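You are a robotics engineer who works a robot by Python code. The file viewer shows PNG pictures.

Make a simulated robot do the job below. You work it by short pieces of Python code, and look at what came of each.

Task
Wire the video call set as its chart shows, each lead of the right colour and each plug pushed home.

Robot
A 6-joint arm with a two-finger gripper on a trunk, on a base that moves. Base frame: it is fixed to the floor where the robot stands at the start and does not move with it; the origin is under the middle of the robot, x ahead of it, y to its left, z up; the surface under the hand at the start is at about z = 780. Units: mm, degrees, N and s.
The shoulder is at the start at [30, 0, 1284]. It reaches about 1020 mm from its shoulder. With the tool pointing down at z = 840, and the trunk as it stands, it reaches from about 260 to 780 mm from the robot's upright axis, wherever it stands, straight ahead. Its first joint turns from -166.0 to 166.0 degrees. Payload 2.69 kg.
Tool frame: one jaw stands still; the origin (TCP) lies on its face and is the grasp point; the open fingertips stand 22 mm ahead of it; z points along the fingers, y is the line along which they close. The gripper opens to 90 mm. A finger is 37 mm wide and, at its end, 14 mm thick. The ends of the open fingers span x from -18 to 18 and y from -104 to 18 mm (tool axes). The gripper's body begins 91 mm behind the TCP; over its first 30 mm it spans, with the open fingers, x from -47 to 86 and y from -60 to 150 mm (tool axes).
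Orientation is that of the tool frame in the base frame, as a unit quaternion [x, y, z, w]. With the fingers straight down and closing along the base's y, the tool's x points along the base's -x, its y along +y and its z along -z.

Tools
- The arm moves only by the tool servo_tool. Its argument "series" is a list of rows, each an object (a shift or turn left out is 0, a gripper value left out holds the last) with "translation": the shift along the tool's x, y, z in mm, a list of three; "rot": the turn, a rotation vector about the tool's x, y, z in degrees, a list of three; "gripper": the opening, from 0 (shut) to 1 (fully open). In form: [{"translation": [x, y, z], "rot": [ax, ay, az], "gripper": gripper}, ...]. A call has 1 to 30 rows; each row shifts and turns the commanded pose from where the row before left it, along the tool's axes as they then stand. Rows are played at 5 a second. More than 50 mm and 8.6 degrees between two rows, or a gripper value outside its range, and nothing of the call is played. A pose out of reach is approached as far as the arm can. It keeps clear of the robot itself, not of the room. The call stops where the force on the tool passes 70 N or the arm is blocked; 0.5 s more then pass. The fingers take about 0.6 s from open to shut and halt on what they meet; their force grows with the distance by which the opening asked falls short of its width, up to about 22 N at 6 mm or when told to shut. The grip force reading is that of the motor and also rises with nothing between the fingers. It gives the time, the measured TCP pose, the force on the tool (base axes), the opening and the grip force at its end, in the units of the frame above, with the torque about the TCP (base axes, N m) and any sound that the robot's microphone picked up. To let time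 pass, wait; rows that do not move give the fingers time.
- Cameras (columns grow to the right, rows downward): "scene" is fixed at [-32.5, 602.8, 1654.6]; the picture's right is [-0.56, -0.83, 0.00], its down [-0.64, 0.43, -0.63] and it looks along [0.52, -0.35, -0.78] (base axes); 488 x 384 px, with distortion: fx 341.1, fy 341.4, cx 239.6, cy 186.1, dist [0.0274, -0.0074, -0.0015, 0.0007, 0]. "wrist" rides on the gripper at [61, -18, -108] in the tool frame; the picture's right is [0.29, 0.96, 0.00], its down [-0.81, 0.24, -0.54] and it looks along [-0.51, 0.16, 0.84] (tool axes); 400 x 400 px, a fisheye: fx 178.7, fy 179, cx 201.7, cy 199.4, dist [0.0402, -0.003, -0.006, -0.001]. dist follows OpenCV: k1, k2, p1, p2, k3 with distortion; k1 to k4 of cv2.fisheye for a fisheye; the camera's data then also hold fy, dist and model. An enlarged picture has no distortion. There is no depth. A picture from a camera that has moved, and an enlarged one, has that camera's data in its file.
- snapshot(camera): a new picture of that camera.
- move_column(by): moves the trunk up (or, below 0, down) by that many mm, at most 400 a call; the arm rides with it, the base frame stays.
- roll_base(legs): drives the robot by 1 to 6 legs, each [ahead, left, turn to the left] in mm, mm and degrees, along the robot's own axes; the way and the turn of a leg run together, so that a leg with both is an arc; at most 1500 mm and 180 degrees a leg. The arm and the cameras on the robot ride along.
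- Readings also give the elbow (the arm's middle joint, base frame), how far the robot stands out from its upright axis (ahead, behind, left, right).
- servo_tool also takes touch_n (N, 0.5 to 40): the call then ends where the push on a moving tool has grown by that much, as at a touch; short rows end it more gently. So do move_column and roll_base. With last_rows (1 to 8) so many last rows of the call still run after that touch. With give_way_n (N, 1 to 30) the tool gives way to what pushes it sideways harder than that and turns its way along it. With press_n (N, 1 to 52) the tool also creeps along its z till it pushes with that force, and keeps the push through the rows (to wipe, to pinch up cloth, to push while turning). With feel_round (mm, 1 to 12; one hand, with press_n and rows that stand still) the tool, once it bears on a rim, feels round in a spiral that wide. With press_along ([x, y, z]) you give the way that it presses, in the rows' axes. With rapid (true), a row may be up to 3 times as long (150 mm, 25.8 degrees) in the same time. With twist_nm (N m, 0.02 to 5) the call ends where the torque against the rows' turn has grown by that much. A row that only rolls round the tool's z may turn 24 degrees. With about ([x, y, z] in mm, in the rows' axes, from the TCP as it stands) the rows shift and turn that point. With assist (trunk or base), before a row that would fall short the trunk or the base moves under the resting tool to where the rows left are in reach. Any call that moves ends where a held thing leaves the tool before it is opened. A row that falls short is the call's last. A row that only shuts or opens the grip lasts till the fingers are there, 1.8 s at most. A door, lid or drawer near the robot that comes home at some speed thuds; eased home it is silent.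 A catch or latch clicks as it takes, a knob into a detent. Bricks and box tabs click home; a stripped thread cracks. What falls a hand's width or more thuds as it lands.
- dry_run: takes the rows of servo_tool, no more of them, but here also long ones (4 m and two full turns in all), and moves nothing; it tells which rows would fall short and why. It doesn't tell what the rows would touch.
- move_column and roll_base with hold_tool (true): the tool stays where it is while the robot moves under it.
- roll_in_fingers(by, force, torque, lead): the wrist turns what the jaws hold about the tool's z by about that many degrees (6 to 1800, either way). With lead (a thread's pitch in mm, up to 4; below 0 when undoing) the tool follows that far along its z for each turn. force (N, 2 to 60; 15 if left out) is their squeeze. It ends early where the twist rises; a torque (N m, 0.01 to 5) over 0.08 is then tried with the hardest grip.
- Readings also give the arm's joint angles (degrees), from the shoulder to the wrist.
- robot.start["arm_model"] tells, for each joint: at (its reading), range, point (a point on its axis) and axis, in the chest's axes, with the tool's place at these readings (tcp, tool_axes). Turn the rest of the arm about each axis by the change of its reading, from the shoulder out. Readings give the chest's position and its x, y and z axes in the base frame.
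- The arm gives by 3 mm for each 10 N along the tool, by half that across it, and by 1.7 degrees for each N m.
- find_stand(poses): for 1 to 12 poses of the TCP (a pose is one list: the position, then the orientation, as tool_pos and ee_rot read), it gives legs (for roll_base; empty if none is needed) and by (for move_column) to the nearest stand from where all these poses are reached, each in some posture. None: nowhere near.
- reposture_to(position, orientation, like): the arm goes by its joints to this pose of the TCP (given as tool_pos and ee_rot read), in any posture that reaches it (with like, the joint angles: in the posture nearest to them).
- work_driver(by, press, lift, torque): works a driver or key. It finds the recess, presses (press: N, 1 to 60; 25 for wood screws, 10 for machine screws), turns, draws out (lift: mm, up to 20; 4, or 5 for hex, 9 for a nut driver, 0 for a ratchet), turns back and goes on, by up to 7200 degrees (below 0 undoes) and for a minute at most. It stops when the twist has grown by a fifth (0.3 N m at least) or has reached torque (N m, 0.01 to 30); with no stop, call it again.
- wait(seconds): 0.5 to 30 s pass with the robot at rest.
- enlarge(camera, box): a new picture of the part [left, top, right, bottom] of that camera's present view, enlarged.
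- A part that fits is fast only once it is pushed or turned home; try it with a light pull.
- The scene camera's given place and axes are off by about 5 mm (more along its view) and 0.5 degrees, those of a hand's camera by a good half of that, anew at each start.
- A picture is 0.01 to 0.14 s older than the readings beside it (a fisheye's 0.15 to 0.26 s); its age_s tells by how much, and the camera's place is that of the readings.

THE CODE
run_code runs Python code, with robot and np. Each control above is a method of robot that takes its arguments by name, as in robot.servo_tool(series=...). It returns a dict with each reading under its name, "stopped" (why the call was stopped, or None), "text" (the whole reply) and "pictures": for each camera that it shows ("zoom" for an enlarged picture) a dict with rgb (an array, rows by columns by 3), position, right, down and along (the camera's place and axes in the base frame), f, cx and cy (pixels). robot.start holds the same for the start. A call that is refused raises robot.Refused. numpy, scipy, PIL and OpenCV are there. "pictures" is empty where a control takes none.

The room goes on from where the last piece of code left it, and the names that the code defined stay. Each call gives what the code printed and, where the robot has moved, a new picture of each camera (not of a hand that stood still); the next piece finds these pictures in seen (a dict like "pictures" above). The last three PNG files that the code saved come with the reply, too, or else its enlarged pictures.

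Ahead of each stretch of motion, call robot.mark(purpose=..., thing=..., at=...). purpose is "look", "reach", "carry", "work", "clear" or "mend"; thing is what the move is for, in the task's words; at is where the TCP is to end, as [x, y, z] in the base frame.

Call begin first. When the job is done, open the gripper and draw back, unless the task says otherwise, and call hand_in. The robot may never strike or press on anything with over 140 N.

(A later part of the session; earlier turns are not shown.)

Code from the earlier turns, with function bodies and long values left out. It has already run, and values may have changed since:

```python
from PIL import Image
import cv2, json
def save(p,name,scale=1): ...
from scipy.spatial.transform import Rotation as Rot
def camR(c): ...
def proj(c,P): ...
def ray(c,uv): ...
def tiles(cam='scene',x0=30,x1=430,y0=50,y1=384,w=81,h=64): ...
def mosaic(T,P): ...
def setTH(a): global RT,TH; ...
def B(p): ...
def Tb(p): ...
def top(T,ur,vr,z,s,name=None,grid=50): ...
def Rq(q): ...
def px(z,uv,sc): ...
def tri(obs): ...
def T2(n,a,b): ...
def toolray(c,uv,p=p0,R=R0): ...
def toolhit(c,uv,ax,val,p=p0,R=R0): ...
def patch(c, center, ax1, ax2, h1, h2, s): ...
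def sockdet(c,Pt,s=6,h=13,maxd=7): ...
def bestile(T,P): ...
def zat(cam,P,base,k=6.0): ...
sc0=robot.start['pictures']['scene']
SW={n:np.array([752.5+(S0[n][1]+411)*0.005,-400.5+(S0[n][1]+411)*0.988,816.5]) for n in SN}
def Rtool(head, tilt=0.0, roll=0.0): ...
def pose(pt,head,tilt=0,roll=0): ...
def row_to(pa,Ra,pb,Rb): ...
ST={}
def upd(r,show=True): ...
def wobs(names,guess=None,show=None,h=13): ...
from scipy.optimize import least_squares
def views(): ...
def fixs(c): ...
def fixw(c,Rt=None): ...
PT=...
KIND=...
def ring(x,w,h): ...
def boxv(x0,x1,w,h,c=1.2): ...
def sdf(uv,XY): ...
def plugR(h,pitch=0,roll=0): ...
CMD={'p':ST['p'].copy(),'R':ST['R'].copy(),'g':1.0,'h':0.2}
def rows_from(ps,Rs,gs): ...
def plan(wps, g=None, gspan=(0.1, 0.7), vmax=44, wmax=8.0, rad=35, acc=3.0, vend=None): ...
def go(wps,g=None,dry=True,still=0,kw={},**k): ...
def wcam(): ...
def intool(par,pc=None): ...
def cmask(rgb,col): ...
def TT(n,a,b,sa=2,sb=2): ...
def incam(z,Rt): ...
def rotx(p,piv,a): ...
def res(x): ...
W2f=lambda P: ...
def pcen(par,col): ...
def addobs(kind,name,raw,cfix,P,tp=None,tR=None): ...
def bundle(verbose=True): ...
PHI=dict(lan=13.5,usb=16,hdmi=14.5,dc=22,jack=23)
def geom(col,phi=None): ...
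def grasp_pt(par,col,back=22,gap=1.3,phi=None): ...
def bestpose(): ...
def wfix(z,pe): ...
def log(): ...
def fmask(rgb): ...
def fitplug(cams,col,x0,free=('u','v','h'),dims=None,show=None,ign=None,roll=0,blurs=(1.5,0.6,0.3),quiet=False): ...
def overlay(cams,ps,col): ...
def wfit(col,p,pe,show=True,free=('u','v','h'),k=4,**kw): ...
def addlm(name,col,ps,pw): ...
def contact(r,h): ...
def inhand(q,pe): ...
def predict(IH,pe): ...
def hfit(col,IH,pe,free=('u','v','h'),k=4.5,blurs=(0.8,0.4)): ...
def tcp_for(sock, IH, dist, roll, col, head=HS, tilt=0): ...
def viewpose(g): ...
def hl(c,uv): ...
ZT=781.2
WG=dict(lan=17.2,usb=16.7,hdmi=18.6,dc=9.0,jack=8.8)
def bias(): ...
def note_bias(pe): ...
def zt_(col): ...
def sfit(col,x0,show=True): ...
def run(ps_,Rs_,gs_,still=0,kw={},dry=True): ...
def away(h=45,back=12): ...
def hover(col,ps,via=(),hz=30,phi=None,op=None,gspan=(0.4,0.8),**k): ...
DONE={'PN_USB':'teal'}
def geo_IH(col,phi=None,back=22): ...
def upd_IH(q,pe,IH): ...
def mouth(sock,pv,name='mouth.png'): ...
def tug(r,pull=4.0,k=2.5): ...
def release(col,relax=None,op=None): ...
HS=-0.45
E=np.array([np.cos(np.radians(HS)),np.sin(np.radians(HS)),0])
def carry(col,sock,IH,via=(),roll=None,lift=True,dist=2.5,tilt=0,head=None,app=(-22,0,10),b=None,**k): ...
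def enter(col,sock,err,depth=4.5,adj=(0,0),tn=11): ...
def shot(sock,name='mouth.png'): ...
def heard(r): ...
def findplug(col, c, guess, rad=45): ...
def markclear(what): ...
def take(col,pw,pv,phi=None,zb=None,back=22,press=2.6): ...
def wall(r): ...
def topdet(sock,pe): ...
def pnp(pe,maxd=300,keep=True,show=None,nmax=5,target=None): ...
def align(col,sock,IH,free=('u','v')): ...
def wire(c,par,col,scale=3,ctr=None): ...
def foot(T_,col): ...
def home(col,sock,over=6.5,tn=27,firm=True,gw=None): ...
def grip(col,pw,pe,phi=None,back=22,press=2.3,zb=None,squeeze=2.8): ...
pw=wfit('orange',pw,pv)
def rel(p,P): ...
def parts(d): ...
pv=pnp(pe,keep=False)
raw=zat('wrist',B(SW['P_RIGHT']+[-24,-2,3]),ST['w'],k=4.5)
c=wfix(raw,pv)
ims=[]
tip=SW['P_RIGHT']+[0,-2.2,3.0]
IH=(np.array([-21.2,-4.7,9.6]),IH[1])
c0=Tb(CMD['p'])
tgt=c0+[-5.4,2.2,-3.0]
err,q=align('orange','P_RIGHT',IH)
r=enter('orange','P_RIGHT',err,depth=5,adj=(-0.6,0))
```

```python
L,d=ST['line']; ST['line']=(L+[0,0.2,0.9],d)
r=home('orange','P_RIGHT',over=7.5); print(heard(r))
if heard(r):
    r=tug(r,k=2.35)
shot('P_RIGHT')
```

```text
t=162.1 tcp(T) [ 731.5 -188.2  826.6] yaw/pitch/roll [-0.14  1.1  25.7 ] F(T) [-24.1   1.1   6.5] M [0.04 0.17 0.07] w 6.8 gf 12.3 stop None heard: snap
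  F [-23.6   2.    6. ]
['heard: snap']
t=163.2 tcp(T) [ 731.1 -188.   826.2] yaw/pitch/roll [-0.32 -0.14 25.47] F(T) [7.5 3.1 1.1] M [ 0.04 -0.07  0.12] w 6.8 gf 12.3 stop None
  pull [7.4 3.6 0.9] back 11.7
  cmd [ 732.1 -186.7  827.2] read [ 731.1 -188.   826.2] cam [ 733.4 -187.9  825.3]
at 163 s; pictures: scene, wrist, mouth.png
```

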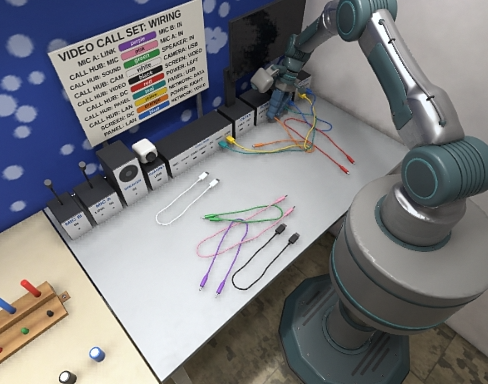

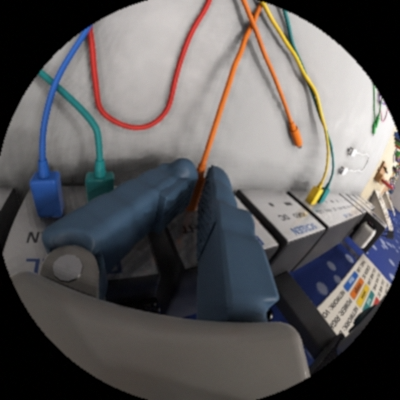

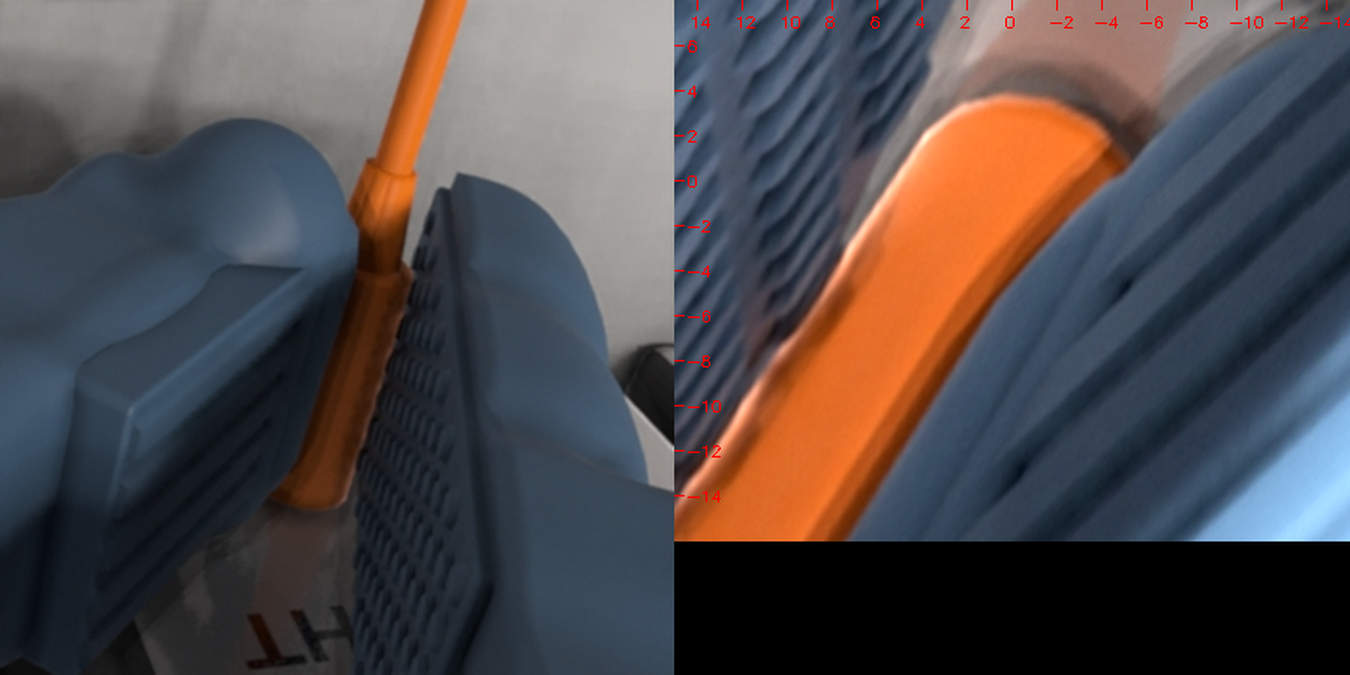

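```python
DONE['P_RIGHT']='orange'
z1=zat('scene',ST['p']+ST['R']@np.array([0,30,-90]),sc0,k=3.6)
z2=zat('scene',B([765,345,870]),sc0,k=5)
save(z1,'a.png',2.2); save(z2,'b.png',2.2)
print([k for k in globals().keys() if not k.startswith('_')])
```

```text
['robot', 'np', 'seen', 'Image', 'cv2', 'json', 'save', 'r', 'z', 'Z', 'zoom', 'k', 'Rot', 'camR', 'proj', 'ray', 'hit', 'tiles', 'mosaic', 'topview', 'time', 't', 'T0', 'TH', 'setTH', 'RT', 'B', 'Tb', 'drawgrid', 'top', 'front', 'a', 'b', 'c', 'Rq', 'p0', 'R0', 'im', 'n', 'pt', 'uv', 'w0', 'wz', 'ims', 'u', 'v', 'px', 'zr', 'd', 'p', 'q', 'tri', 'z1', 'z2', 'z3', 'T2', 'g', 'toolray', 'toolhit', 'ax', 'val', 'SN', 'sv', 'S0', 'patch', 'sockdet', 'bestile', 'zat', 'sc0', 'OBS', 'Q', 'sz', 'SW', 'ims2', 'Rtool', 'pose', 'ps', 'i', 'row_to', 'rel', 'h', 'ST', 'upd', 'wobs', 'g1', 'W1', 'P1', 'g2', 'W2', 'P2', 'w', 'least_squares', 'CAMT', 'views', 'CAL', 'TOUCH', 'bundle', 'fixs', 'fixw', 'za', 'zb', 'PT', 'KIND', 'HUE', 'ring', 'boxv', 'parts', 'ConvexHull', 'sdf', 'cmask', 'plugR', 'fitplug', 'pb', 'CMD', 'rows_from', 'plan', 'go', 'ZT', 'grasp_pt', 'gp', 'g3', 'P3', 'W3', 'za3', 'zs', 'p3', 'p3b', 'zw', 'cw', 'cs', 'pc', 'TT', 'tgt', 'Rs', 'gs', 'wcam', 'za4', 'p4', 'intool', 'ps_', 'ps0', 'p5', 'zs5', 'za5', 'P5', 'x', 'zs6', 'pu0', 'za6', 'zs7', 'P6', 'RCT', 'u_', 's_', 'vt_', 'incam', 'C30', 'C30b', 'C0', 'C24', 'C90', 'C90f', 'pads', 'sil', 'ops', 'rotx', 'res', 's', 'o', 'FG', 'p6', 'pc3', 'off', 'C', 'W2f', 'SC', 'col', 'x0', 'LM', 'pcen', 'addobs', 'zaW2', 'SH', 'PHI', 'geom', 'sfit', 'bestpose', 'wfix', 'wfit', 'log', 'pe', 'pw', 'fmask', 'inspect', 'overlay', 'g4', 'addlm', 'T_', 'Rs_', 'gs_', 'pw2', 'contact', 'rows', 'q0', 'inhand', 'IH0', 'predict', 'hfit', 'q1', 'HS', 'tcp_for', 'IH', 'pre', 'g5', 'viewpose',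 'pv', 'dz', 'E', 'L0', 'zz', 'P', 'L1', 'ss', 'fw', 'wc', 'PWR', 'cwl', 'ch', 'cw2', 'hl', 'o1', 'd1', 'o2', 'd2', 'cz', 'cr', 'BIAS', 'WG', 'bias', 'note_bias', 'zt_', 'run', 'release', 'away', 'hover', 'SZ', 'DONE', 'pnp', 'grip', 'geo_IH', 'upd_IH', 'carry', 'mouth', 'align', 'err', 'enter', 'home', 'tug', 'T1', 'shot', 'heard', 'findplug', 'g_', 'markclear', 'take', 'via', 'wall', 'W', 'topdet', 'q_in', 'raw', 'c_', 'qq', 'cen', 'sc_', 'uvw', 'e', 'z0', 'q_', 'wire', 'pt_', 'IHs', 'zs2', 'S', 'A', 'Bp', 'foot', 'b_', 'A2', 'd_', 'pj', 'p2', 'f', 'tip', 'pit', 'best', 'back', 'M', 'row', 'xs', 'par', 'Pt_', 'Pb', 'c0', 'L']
at 163 s; pictures: a.png, b.png
```

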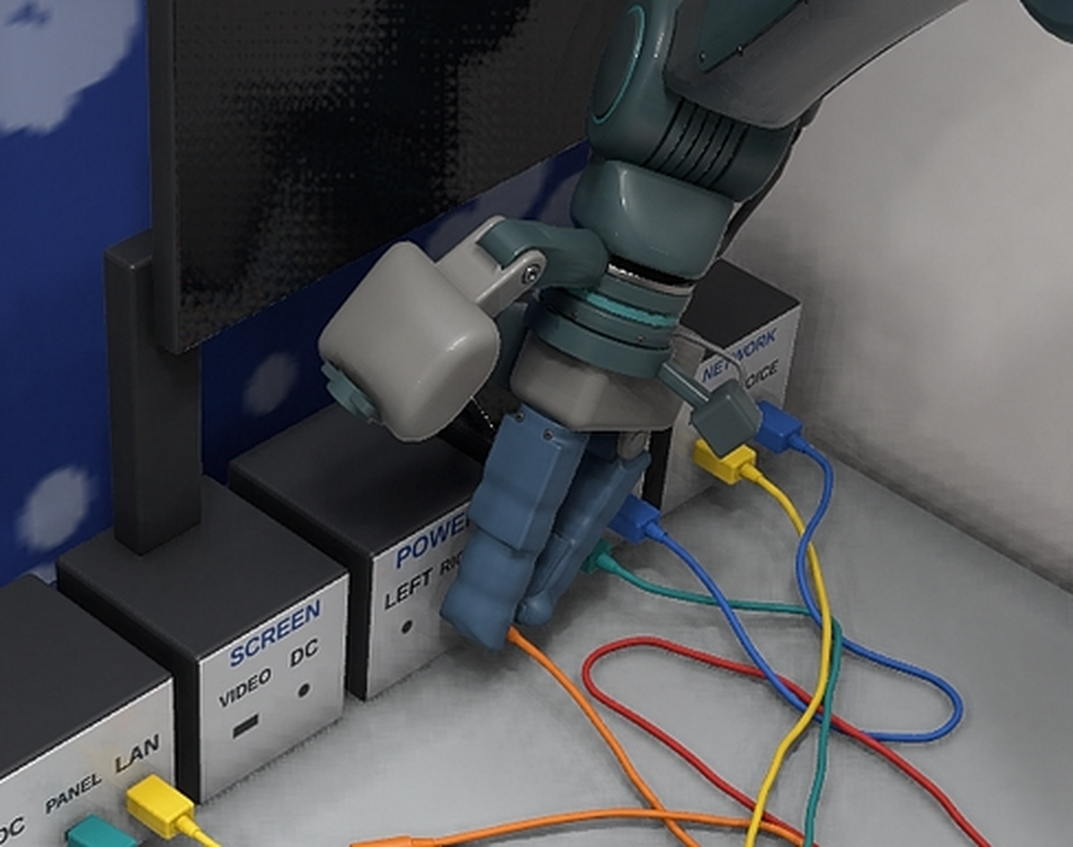

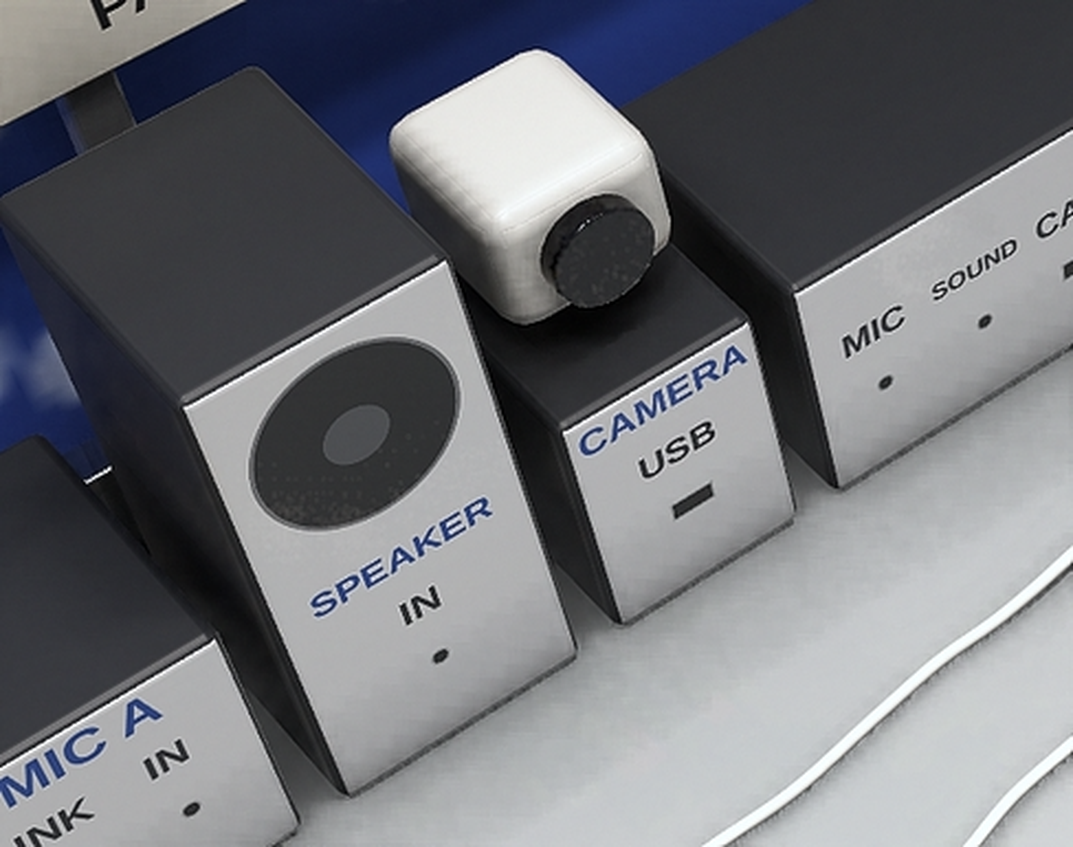

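```python
c=fixs(z2)
def tp(c,px,ax,val):
    o=Tb(c['position']); d=Tb(ray(c,px)); return (o+d*(val-o[ax])/d[ax]).round(1)
s=2.2
print('lens front centre',tp(c,np.array([604,256])/s,1,310.7))
print('cube top centre',tp(c,np.array([522,133])/s,1,310.7))
for nm,px in dict(spk_tl=(186,405),spk_tr=(447,261),spk_bl=(347,795),spk_br=(577,652),cam_tl=(565,430),cam_tr=(746,324),hub_tl=(797,290),mica_tr=(213,639)).items():
    P=tp(c,np.array(px)/s,0,759); print(nm,tp(c,np.array(px)/s,0,755.3+0.00975*P[1]))
ps=sfit('white',[650,168,-82]); ps2=sfit('white',[699,174,-82])
Image.fromarray(np.hstack([ps['im'],ps2['im']]) if ps['im'].shape[0]==ps2['im'].shape[0] else ps['im']).save('fit.png')
T3=tiles(100,330,140,330); top([fixs(t) for t in T3],(300,780),(-120,480),784,2,'top.png')
```

```text
lens front centre [772.  310.7 907.8]
cube top centre [803.  310.7 932.8]
spk_tl [759.5 433.3 950.2]
spk_tr [758.8 357.9 949.2]
spk_bl [759.5 435.3 785.3]
spk_br [758.8 358.4 784.9]
cam_tl [758.6 341.5 870.3]
cam_tr [758.  281.1 869.7]
hub_tl [757.9 263.3 871. ]
mica_tr [759.7 451.  870.5]
white {'u': 650.27, 'v': 166.14, 'h': -77.45, 'rms': 0.36}
white {'u': 698.31, 'v': 172.03, 'h': -77.26, 'rms': 0.37}
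at 163 s; pictures: fit.png, top.png
```

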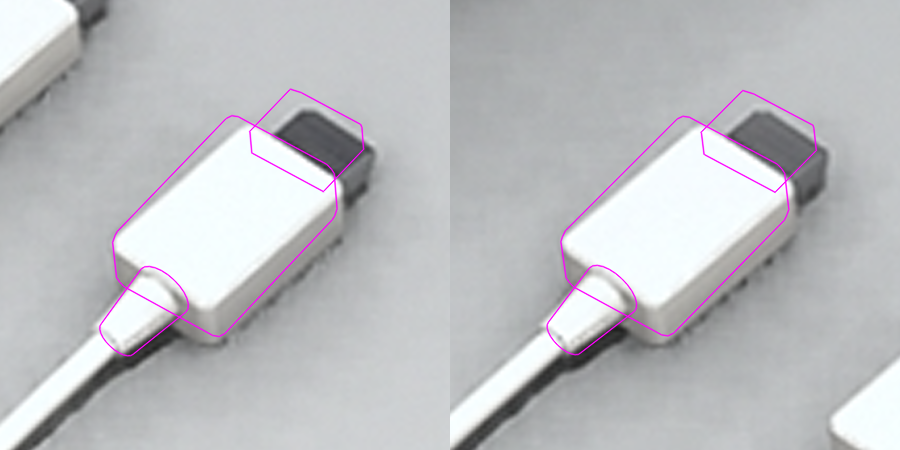

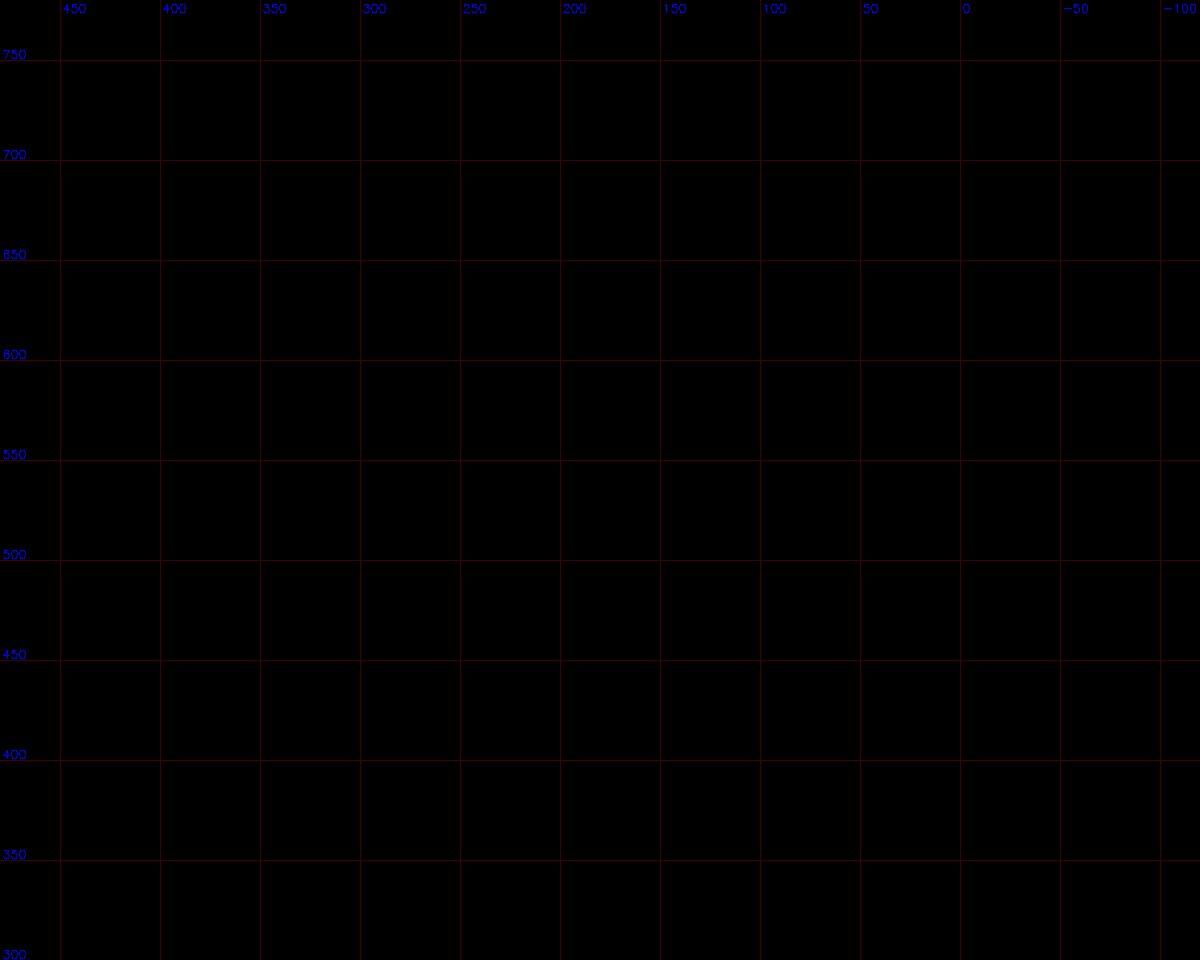

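```python
from scipy.optimize import minimize
from scipy.ndimage import map_coordinates
if 'fitplug0' not in globals(): fitplug0=fitplug
def fitwhite(cams,col,x0,free=('u','v','h'),dims=None,show=None,ign=None,roll=0,blurs=(1.5,0.6,0.3),quiet=False):
    d=PT['usb']; c=cams[0]; par=dict(u=x0[0],v=x0[1],z=x0[2],h=x0[3],pitch=x0[4] if len(x0)>4 else 0,roll=roll,L=d['L'],W=d['W'],H=d['H'])
    L=d['L']; w=d['W']/2-0.4; hh=d['H']/2-0.4; P=[];N=[];S=[]
    for x in np.linspace(-L+2,-2,24):
        for sg in(-1,1): P.append((x,sg*w,hh)); N.append((0,sg,0)); S.append(1)
    for y in np.linspace(-w+1.5,w-1.5,16):
        P.append((-0.4,y,hh)); N.append((1,0,0)); S.append(1)
        if abs(y)>4.5: P.append((-L+0.4,y,hh)); N.append((-1,0,0)); S.append(1)
    for y in np.linspace(-3.5,3.5,8): P.append((9.6,y,1.6)); N.append((1,0,0)); S.append(-1)
    P,N,S=np.array(P,float),np.array(N,float),np.array(S,float)
    g0=np.log(c['rgb'].astype(np.float32).mean(2)+20); ok=np.ones(g0.shape,np.float32) if ign is None or ign[0] is None else (~ign[0]).astype(np.float32)
    def W_(p,Q): return Q@plugR(p['h'],p['pitch'],p['roll']).T+B([p['u'],p['v'],p['z']])
    sc_=c['f']/np.linalg.norm(W_(par,P).mean(0)-c['position'])
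    for blur in (1.2,0.6,0.3):
        g=cv2.GaussianBlur(g0*ok,(0,0),blur*sc_)/(cv2.GaussianBlur(ok,(0,0),blur*sc_)+1e-3)
        def cost(x):
            p=dict(par); p.update(zip(free,x)); a=proj(c,W_(p,P-N*blur)); b=proj(c,W_(p,P+N*blur)); sm=lambda im,uv: map_coordinates(im,[uv[:,1],uv[:,0]],order=1,mode='nearest')
            return -np.sum(np.tanh(S*(sm(g,a)-sm(g,b))/0.25)*sm(ok,a)*sm(ok,b))
        x=np.array([par[k] for k in free]); s=minimize(cost,x,method='Nelder-Mead',options=dict(initial_simplex=np.vstack([x,x+np.eye(len(x))*blur*1.2]),xatol=0.02,fatol=0.01))
        par.update(zip(free,s.x))
    par['rms']=float(-s.fun/len(P))
    if show: par['im']=overlay(cams,[W_(par,q) for q in parts(d)],col)
    if not quiet: print(col,{k:round(float(v),2) for k,v in par.items() if k in free or k=='rms'})
    return par
def fitplug(cams,col,x0,**k): return (fitwhite if col=='white' else fitplug0)(cams,col,x0,**k)
ps=sfit('white',[649,166,-80]); ps2=sfit('white',[697,172,-80])
Image.fromarray(np.hstack([ps['im'],ps2['im']])).save('fit.png')

# --- tilt-aware grasp helpers
def geom(col,phi=None,tilt=0):
    d=PT[KIND[col]]; f=np.radians(PHI[KIND[col]] if phi is None else phi); t=np.radians(tilt); th=(22*np.cos(t)+17*np.sin(t))*np.cos(f)-1.5*np.sin(f)
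    if d['rnd']: r=d['W']/2; n=((r-th)*np.sin(f)+r)/np.cos(f)
    else: n=d['W']/2-0.35+(d['H']-0.35-th)*np.tan(f)
    return n,th
def grasp_pt(par,col,back=22,gap=1.3,phi=None,tilt=0):
    h=np.radians(par['h']); e=np.array([np.cos(h),np.sin(h),0]); nn=np.array([-np.sin(h),np.cos(h),0]); n,th=geom(col,phi,tilt)
    return np.array([par['u'],par['v'],ZT+th])-e*back+nn*(n+gap)
def geo_IH(col,phi=None,back=22,tilt=0):
    phi=PHI[KIND[col]] if phi is None else phi; n,th=geom(col,phi,tilt); Rt=Rtool(0,tilt,-phi+0.3)
    P=Rt.T@B([back,-n+0.3,PT[KIND[col]]['H']/2-th+0.2])
    return P, Rt.T@plugR(0)
def hover(col,ps,via=(),hz=30,phi=None,op=None,gspan=(0.4,0.8),tilt=0,back=22,**k):
    phi=PHI[KIND[col]] if phi is None else phi
    gp=grasp_pt(ps,col,phi=phi,tilt=tilt,back=back); op=op or WG[KIND[col]]+6
    T_=gp+bias()
    g=op/90 if abs(op/90-CMD['g'])*90>=3 else None
    r=go(list(via)+[(T_+[0,0,hz+22],ps['h'],tilt,-phi),(T_+[0,0,hz],ps['h'],tilt,-phi)],g=g,gspan=gspan,still=1,**k)
    if r is None: raise RuntimeError('dry')
    pe=bestpose(); note_bias(pe)
    pe=0.5*(pe+CMD['p']-B(bias())); ST['pe']=pe
    pw=wfit(col,ps,pe); return pw
def grip(col,pw,pe,phi=None,back=22,press=2.3,zb=None,squeeze=2.8,tilt=0):
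    k=KIND[col]; phi=PHI[k] if phi is None else phi; wg=WG[k]; rnd=PT[k]['rnd']
    gp=grasp_pt(pw,col,phi=phi,back=back,gap=1.2,tilt=tilt)
    T_=Tb(CMD['p'])+gp-Tb(pe); T_[2]=gp[2]+(bias()[2] if zb is None else zb)
    z1=2.6 if rnd else 0.8
    ps_,Rs_,gs_,Q=plan([(T_+[0,0,14],pw['h'],tilt,-phi),(T_+[0,0,z1],pw['h'],tilt,-phi)],vmax=13,acc=2,rad=8)
    ps_+=[B(T_+[0,0,z1-1.6]),B(T_+[0,0,-press])]; Rs_+=[Rs_[-1]]*2; gs_+=[None,(wg+1.9)/90]
    r=run(ps_,Rs_,gs_,still=2); CMD.update(h=pw['h'],roll=-phi,tilt=tilt); contact(r,pw['h'])
    fz=r['mean force'][2]
    if fz<4:
        ps_=[CMD['p']+[0,0,-(7-fz)*0.33]]; r=run(ps_,[CMD['R']],[None],still=2,dry=False); contact(r,pw['h']); fz=r['mean force'][2]
    ST['zc']=CMD['p'][2]+fz*0.3; print('  contact at cmd z %.1f, zb %.1f'%(ST['zc'],ST['zc']-gp[2]))
    r=upd(robot.servo_tool(series=[{'gripper':(wg-squeeze)/90},{}])); CMD['g']=(wg-squeeze)/90
    return r
def take(col,pw,pv,phi=None,zb=None,back=22,press=2.6,tilt=0):
    r=grip(col,pw,pv,phi=phi,zb=zb,back=back,press=press,tilt=tilt)
    pe=bestpose(); IH=geo_IH(col,phi,back,tilt); print('  geometric',IH[0].round(2))
    q=hfit(col,IH,pe,free=('u','v')); save({'rgb':q['im']},'fit.png',1.5)
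    IH=upd_IH(q,pe,IH); print('  in hand',IH[0].round(2)); return IH
def carry(col,sock,IH,via=(),roll=None,lift=True,dist=2.5,tilt=None,head=None,app=(-22,0,10),b=None,**k):
    roll=CMD['roll'] if roll is None else roll; head=HS if head is None else head; tilt=CMD['tilt'] if tilt is None else tilt
    pre=tcp_for(sock,IH,dist,roll,col,head=head,tilt=tilt)+(bias() if b is None else np.array(b)); c=Tb(CMD['p'])
    W=([(c+[0,0,22],CMD['h'],CMD['tilt'],CMD['roll'])] if lift else [])+list(via)+[(pre+app,head,tilt,roll),(pre+[-6,0,0],head,tilt,roll),(pre,head,tilt,roll)]
    k.setdefault('rad',45)
    r=go(W,still=2,**k)
    if r is None: raise RuntimeError('dry')
    return r
def away(h=45,back=12):
    c=Tb(CMD['p']); up=-Tb(CMD['R'][:,2])
    return [(c+[-1,1.0,0]+up*14,CMD['h'],CMD['tilt'],CMD['roll']),(c+[-back,1,0]+up*h,CMD['h'],CMD['tilt'],CMD['roll'])]

# --- coarse clearance model
def boxpts(x,y,z,st=4):
    g=[np.linspace(a,b,max(2,int((b-a)/st)+1)) for a,b in (x,y,z)]; G=np.stack(np.meshgrid(*g,indexing='ij'),-1)
    m=np.zeros(G.shape[:3],bool); m[[0,-1]]=True; m[:,[0,-1]]=True; m[:,:,[0,-1]]=True; return G[m]
HAND=dict(fixed=boxpts((-18.5,18.5),(0,18),(-91,22)),body=boxpts((-25,20),(-60,25),(-125,-91)),green=boxpts((-47,-20),(-18,15),(-128,-91)),
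          white=boxpts((-30,30),(85,150),(-160,-95)),wrist=boxpts((-65,65),(-65,65),(-280,-200),10),cam=boxpts((45,86),(-40,5),(-130,-91)))
OBST=dict(speaker=((759.3,850),(357,435),(781,950)),cube=((777,830),(284,337),(880,934)),lens=((771,780),(295,326),(892,923)),
          row=((759,850),(-430,620),(781,871)),micA=((762,830),(475,511),(980,1020)),micB=((762,830),(565,601),(980,1020)),table=((285,1000),(-500,700),(700,781.2)),monitor=((805,830),(-390,-50),(980,1300)))
def clearance(p,R,thr=12):
    out=[]
    for hn,H_ in HAND.items():
        Q=(H_@R.T+B(p))@RT
        for on,b in OBST.items():
            lo=np.array([x[0] for x in b]); hi=np.array([x[1] for x in b]); q=np.maximum(lo-Q,Q-hi)
            dd=np.linalg.norm(np.maximum(q,0),axis=1)+np.minimum(q.max(1),0)
            if dd.min()<thr: out.append((hn,on,round(float(dd.min()),1)))
    return out
for t_,f_ in ((0,18),(8,22),(10,23),(12,23.6)):
    I=geo_IH('white',f_,23,t_); p=tcp_for('CAM_USB',I,-10,-f_,'white',tilt=t_); print(t_,f_,I[0].round(1),p.round(1),clearance(p,Rtool(HS,t_,-f_)))
T3=tiles('scene',100,340,120,330); top([fixs(t) for t in T3],(300,780),(-120,480),784,2,'top.png');
```

```text
white {'u': 646.67, 'v': 166.56, 'h': -82.77, 'rms': 0.47}
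white {'u': 694.69, 'v': 172.38, 'h': -82.5, 'rms': 0.44}
0 18 [-23.   -9.3  12.8] [735.4 316.2 831. ] [('fixed', 'row', 4.9), ('body', 'lens', 10.7), ('green', 'cube', -5.3), ('green', 'lens', -2.1), ('white', 'speaker', -2.3)]
8 22 [-20.8  -9.4  16.9] [735.4 314.8 832.4] [('fixed', 'row', 2.0), ('green', 'cube', 7.9), ('green', 'lens', 5.7), ('white', 'speaker', 8.9)]
10 23 [-20.2  -9.4  17.8] [735.4 314.5 832.6] [('fixed', 'row', 1.4), ('green', 'cube', 11.3), ('green', 'lens', 9.2)]
12 23.6 [-19.5  -9.5  18.8] [735.4 314.2 832.9] [('fixed', 'row', 0.7)]
at 163 s; pictures: fit.png, top.png
```

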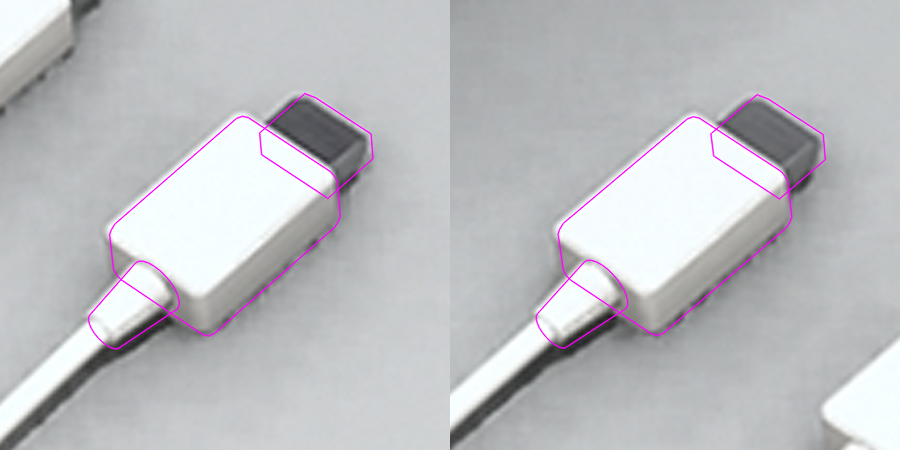

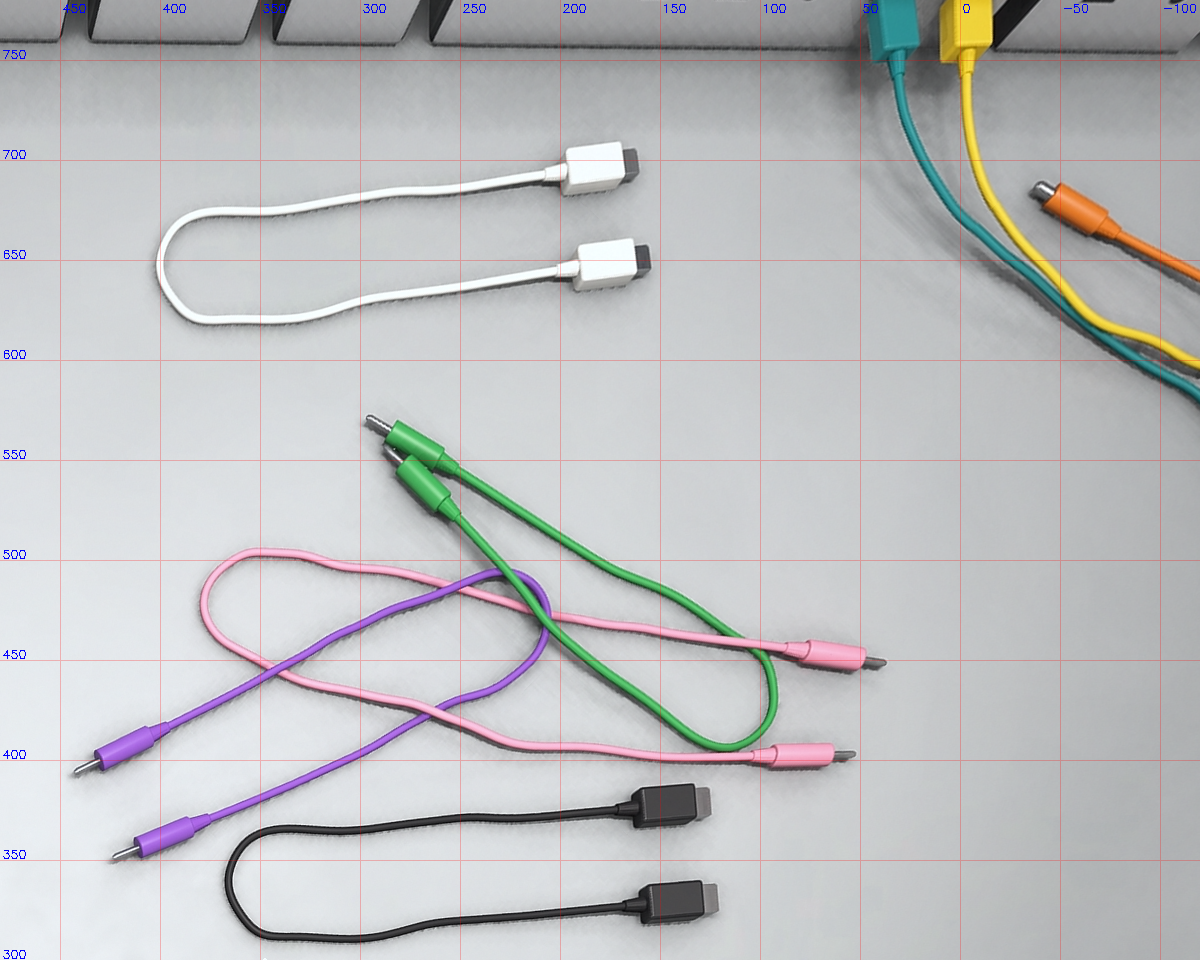

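```python
markclear('orange plug'); r=release('orange',op=13.5)
TW=dict(phi=21.5,tilt=7,back=23.5)
robot.mark(purpose='reach',thing='white plug',at=[float(x) for x in B(grasp_pt(ps,'white',**TW))])
pw=hover('white',ps,via=away()+[(np.array([665,-40,885]),-25,3,-23)],**TW)
pv=pnp(ST['pe'],nmax=3,keep=False); pw=wfit('white',pw,pv); save({'rgb':pw['im']},'fit.png',1.5)
z1=zat('scene',B(SW['P_RIGHT']+[-15,0,0]),sc0,k=8); save(z1,'a.png',1.5)
```

```text
t=163.8 tcp(T) [ 732.  -187.4  827.2] yaw/pitch/roll [-0.21 -0.18 25.58] F(T) [-0.7  1.6  1.7] M [0.04 0.   0.04] w 13.8 gf 0.0 stop None
DRY: would fall short: row 11, 12, 13, 14 (row 11: the arm can't take that pose from this posture; short by 16.0 mm and 4.0 degrees; another posture of the arm reaches the last pose; with assist the robot looks for a place from which the rows are in reach)
Traceback (most recent call last):
  File "code103", line 4, in <module>
    pw=hover('white',ps,via=away()+[(np.array([665,-40,885]),-25,3,-23)],**TW)
  File "code102", line 51, in hover
    if r is None: raise RuntimeError('dry')
                  ^^^^^^^^^^^^^^^^^^^^^^^^^
RuntimeError: dry
at 164 s; pictures: scene, wrist
```

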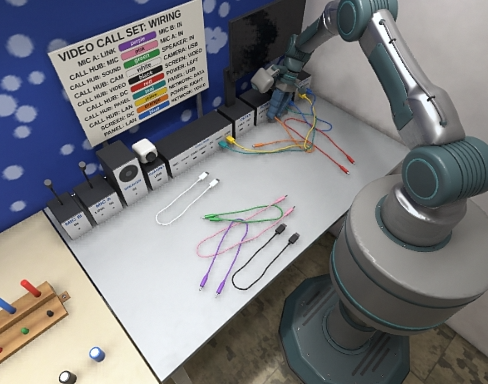

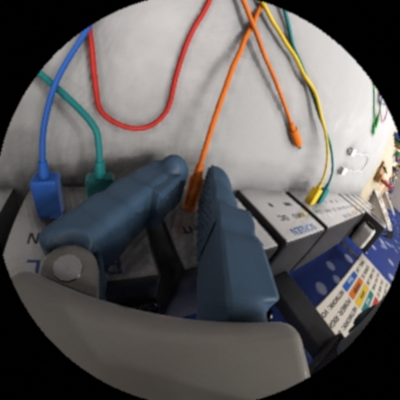

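```python
am=robot.start['arm_model']; print(json.dumps(am)); print(ST['r']['joint angles'],ST['r']['chest position'],ST['r']['chest axes'])
```

```text
{"at": [24.63, 24.74, 0.0, 119.46, 0.05, 35.71, -24.67], "range": [[-164.0, 164.0], [-84.0, 118.0], [0.0, 0.0], [2.0, 147.0], [-164.0, 164.0], [-115.0, 115.0], [-172.0, 172.0]], "point": [[27.2, 1.1, -172.4], [26.7, 1.3, 0.7], [72.8, -19.8, 111.4], [212.8, -84.1, 353.1], [305.8, -126.7, 279.3], [441.7, -189.0, 73.3], [442.0, -189.1, 3.3]], "axis": [[0.0025, -0.001, -1.0], [0.4168, 0.909, 0.0002], [0.0, 0.0, 0.0], [0.4168, 0.909, 0.0002], [0.5337, -0.2446, -0.8095], [0.4174, 0.9087, 0.0007], [0.0041, -0.0012, -1.0]], "slides": [false, false, false, false, false, false, false], "tcp": [442.7, -189.3, -164.7], "tool_axes": [[-1.0, 0.0, -0.0041], [0.0, 1.0, -0.0012], [0.0041, -0.0012, -1.0]]}
[24.6, 63.4, 0.0, 71.2, 27.4, 59.1, -41.3] [86.6, 1.3, 1132.9] [[0.9877, 0.1561, -0.0036], [-0.1561, 0.9877, 0.0012], [0.0038, -0.0006, 1.0]]
at 164 s; pictures: none, as the robot has not moved
```

```python
def FK(q,chest=None):
    cp,ca=chest or (np.array(ST['r']['chest position']),np.array(ST['r']['chest axes']).T)
    R=np.eye(3); t=np.zeros(3); pts=[]
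    for i in range(7):
        a=np.array(am['axis'][i]); p=np.array(am['point'][i]); pts.append(cp+ca@(R@p+t))
        if i==2: continue
        Ri=Rot.from_rotvec(a/np.linalg.norm(a)*(q[i]-am['at'][i]),degrees=True).as_matrix()
        t=t+R@(p-Ri@p); R=R@Ri
    return cp+ca@(R@np.array(am['tcp'])+t), ca@R@np.array(am['tool_axes']).T, pts
def IK(p,R,q0,chest=None):
    def res(x):
        q=np.insert(x,2,0); P,Rr,_=FK(q,chest); return np.r_[P-p,Rot.from_matrix(Rr@R.T).as_rotvec()*300]
    s=least_squares(res,np.delete(np.array(q0,float),2)); return np.insert(s.x,2,0),np.linalg.norm(s.fun)
P_,R_,pts=FK(ST['r']['joint angles']); print(P_-ST['p'],Rot.from_matrix(R_@ST['R'].T).as_rotvec(degrees=True))
def joints(W,chest=None,**k):
    ps_,Rs_,gs_,Q=plan(W,**k); q=ST['r']['joint angles']
    for i,(p,R) in enumerate(zip(ps_,Rs_)):
        q,e=IK(p,R,q,chest); print(i+1,Q[i].round(0),np.delete(q,2).round(0),'%.1f'%e,clearance(Q[i][:3],R,8))
T_=grasp_pt(ps,'white',**TW)+bias()
joints(away()+[(np.array([665,-40,885]),-25,3,-23),(T_+[0,0,52],ps['h'],7,-21.5),(T_+[0,0,30],ps['h'],7,-21.5),(T_,ps['h'],7,-21.5)])
```

```text
[-3.29786973  0.2780173   2.21044414] [-0.1013976  -0.20575938 -0.05421765]
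1 [ 734. -190.  838.   -0.    0.  -25.] [ 25.  64.  69.  27.  61. -40.] 0.0 [('fixed', 'row', 6.4), ('wrist', 'monitor', 6.3)]
2 [ 726. -199.  860.   -1.    0.  -25.] [ 26.  61.  71.  26.  62. -40.] 0.0 []
3 [ 710. -166.  872.   -6.    1.  -25.] [ 24.  55.  83.  30.  54. -38.] 0.0 []
4 [ 695. -127.  876.  -12.    1.  -24.] [ 21.  50.  93.  35.  46. -35.] 0.0 []
5 [681. -87. 880. -18.   2. -24.] [ 17.  45. 101.  41.  38. -32.] 0.0 []
6 [669. -46. 883. -25.   3. -23.] [ 13.  42. 109.  48.  30. -30.] 0.0 []
7 [663. -11. 881. -32.   4. -23.] [  8.  40. 113.  56.  23. -27.] 0.0 []
8 [662.  20. 877. -40.   4. -23.] [  4.  39. 116.  66.  17. -25.] 0.0 []
9 [660.  51. 873. -48.   5. -22.] [ -2.  39. 118.  77.  11. -25.] 0.0 []
10 [659.  82. 869. -55.   5. -22.] [ -7.  39. 119.  93.   5. -29.] 0.0 []
11 [657. 113. 865. -63.   6. -22.] [-13.  40. 118.  15.  -1.  62.] 0.0 []
12 [655. 144. 861. -71.   6. -22.] [-18.  41. 116.  94.  -6.  -4.] 0.0 []
13 [654. 174. 857. -78.   7. -22.] [-23.  43. 114. 108. -12.  -8.] 0.0 []
14 [653. 192. 834. -83.   7. -21.] [-26.  46. 111. 108. -14.  -0.] 0.0 []
15 [653. 192. 812. -83.   7. -22.] [-26.  49. 110.  99. -14.   8.] 0.0 []
16 [653. 192. 803. -83.   7. -22.] [-26.  50. 110.  96. -14.  11.] 0.0 [('fixed', 'table', -0.5)]
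at 164 s; pictures: none, as the robot has not moved
```

```python
CH0=(np.array(ST['r']['chest position']),np.array(ST['r']['chest axes']).T)
def chest_at(du=0,dv=0,dz=0): return (CH0[0]+B([du,dv,dz]),CH0[1])
def IKa(p,R,chest):
    # analytic-ish: start from the wrist-down branch, then normalise to j5>0
    best=None
    rel=chest[1].T@(p-chest[0]); j1=-np.degrees(np.arctan2(rel[1],rel[0]-27))
    for j4,j5,j6 in ((0,40,0),(0,40,120),(0,40,-120)):
        q,e=IK(p,R,[j1,45,0,100,j4,j5,j6],chest)
        if e<0.5: best=q; break
    if best is None: return None
    q=best.copy()
    if q[5]<0: q[4]+=180; q[5]*=-1; q[6]+=180
    q[4]=(q[4]+180)%360-180; q[6]=(q[6]+180)%360-180
    return np.delete(q,2)
def pickpose(col,u,v,h,phi=None,tilt=0,hz=0):
    phi=PHI[KIND[col]] if phi is None else phi
    return B(grasp_pt(dict(u=u,v=v,h=h),col,phi=phi,tilt=tilt)+[0,0,hz]),Rtool(h,tilt,-phi)
def inspose(col,s,phi=None,tilt=0):
    phi=PHI[KIND[col]] if phi is None else phi
    return B(SW[s]+[-22,5,14]),Rtool(0,tilt,-phi)
POS={'white1':pickpose('white',647,167,-83,21.5,7),'CAM_USB':inspose('white','CAM_USB',21.5,7),'white2':pickpose('white',695,172,-82.5),'H_CAM':inspose('white','H_CAM'),
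 'black1':pickpose('black',330,133,-85),'black2':pickpose('black',377,137,-85),'H_VIDEO':inspose('black','H_VIDEO'),'S_VIDEO':inspose('black','S_VIDEO'),
 'orange2':pickpose('orange',679,-48,58),'S_DC':inspose('orange','S_DC'),'red1':pickpose('red',378,-183,176),'red2':pickpose('red',390,-233,163),'P_LEFT':inspose('red','P_LEFT',0),'H_DC':inspose('red','H_DC',0)}
for st in ((0,0,0),(0,0,-150),(-80,0,0),(-80,0,-150),(0,0,150)):
    print(st)
    for n,(p,R) in POS.items():
        q=IKa(p,R,chest_at(*st)); print('  ',n,None if q is None else q.round(0))
```

```text
(0, 0, 0)
   white1 [ -26.   50.  110.  -85.   14. -167.]
   CAM_USB [-22.  59.  80.  35.  30.  -6.]
   white2 [-21.  53. 101. -25.  10. 128.]
   H_CAM [-10.  57.  83.  28.  40. -12.]
   black1 [ -46.   44.  155. -160.   34.  -67.]
   black2 [ -39.   43.  150. -160.   28.  -75.]
   H_VIDEO [ -7.  57.  84.  26.  40. -13.]
   S_VIDEO [  9.  57.  84.  24.  44. -27.]
   orange2 [ 10.  64.  77.  10.  64. -74.]
   S_DC [ 16.  60.  80.  32.  52. -38.]
   red1 [  14.   45.  143. -115.   28.  -73.]
   red2 [ 22.  45. 135. -96.  26. -89.]
   P_LEFT [ 13.  56.  83.   0.  41. -12.]
   H_DC [-10.  56.  84.  -0.  40.  10.]
(0, 0, -150)
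   white1 [-26.  32. 113. -39.  22. 146.]
   CAM_USB [-22.  45.  81.  26.  42.   5.]
   white2 [-21.  37. 102. -10.  24. 112.]
   H_CAM [-10.  44.  83.  23.  52.  -4.]
   black1 [ -46.    7.  158.  -78.   11. -153.]
   black2 [ -39.   10.  152.  -69.   10. -169.]
   H_VIDEO [-7. 43. 84. 21. 52. -5.]
   S_VIDEO [  9.  43.  84.  20.  57. -20.]
   orange2 [ 10.  49.  79.  10.  75. -72.]
   S_DC [ 16.  46.  81.  28.  63. -30.]
   red1 [  14.   17.  146.  -65.   28. -129.]
   red2 [  22.   21.  138.  -55.   31. -134.]
   P_LEFT [ 13.  43.  82.   0.  55. -12.]
   H_DC [-10.  43.  83.  -0.  54.  10.]
(-80, 0, 0)
   white1 [-22.  55.  96. -52.  16. 156.]
   CAM_USB [-19.  69.  58.  27.  42.   3.]
   white2 [-18.  59.  84. -10.  19. 110.]
   H_CAM [-9. 67. 60. 23. 52. -5.]
   black1 [ -34.   42.  146. -160.   24.  -80.]
   black2 [ -30.   42.  140. -158.   19.  -87.]
   H_VIDEO [-6. 66. 62. 21. 52. -7.]
   S_VIDEO [  8.  67.  61.  20.  56. -20.]
   orange2 [  9.  75.  51.  10.  78. -71.]
   S_DC [ 14.  70.  56.  28.  63. -29.]
   red1 [ 11.  46. 130. -90.  25. -98.]
   red2 [  18.   48.  123.  -71.   27. -112.]
   P_LEFT [ 11.  66.  60.   0.  54. -11.]
   H_DC [-9. 66. 61. -0. 53.  9.]
(-80, 0, -150)
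   white1 [-22.  39.  98. -29.  27. 131.]
   CAM_USB [-19.  57.  58.  22.  53.   9.]
   white2 [-18.  45.  86.  -6.  32. 106.]
   H_CAM [-9. 55. 60. 20. 63. -0.]
   black1 [-34.  12. 149. -61.   9. 179.]
   black2 [-30.  16. 142. -45.  10. 159.]
   H_VIDEO [-6. 54. 62. 18. 63. -2.]
   S_VIDEO [  8.  54.  61.  18.  67. -15.]
   orange2 [  9.  61.  54.  10.  88. -69.]
   S_DC [ 14.  58.  57.  26.  73. -23.]
   red1 [  11.   23.  133.  -53.   32. -139.]
   red2 [  18.   27.  125.  -46.   37. -141.]
   P_LEFT [ 11.  55.  59.   0.  66. -11.]
   H_DC [-9. 54. 60. -0. 66.  9.]
(0, 0, 150)
   white1 [ -26.   70.  100. -121.   16. -130.]
   CAM_USB [-22.  76.  71.  44.  25. -16.]
   white2 [ -21.   72.   90.  -87.    4. -170.]
   H_CAM [-10.  74.  74.  34.  33. -19.]
   black1 [ -45.   73.  141. -165.   48.  -60.]
   black2 [ -39.   70.  136. -166.   42.  -68.]
   H_VIDEO [ -7.  74.  75.  31.  33. -20.]
   S_VIDEO [  9.  74.  75.  28.  37. -32.]
   orange2 [ 10.  82.  64.  11.  59. -76.]
   S_DC [ 16.  77.  70.  35.  46. -43.]
   red1 [  14.   71.  130. -132.   35.  -53.]
   red2 [  22.   69.  123. -118.   29.  -64.]
   P_LEFT [ 13.  73.  74.   0.  32. -12.]
   H_DC [-10.  73.  75.  -0.  32.  10.]
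at 164 s; pictures: none, as the robot has not moved
```

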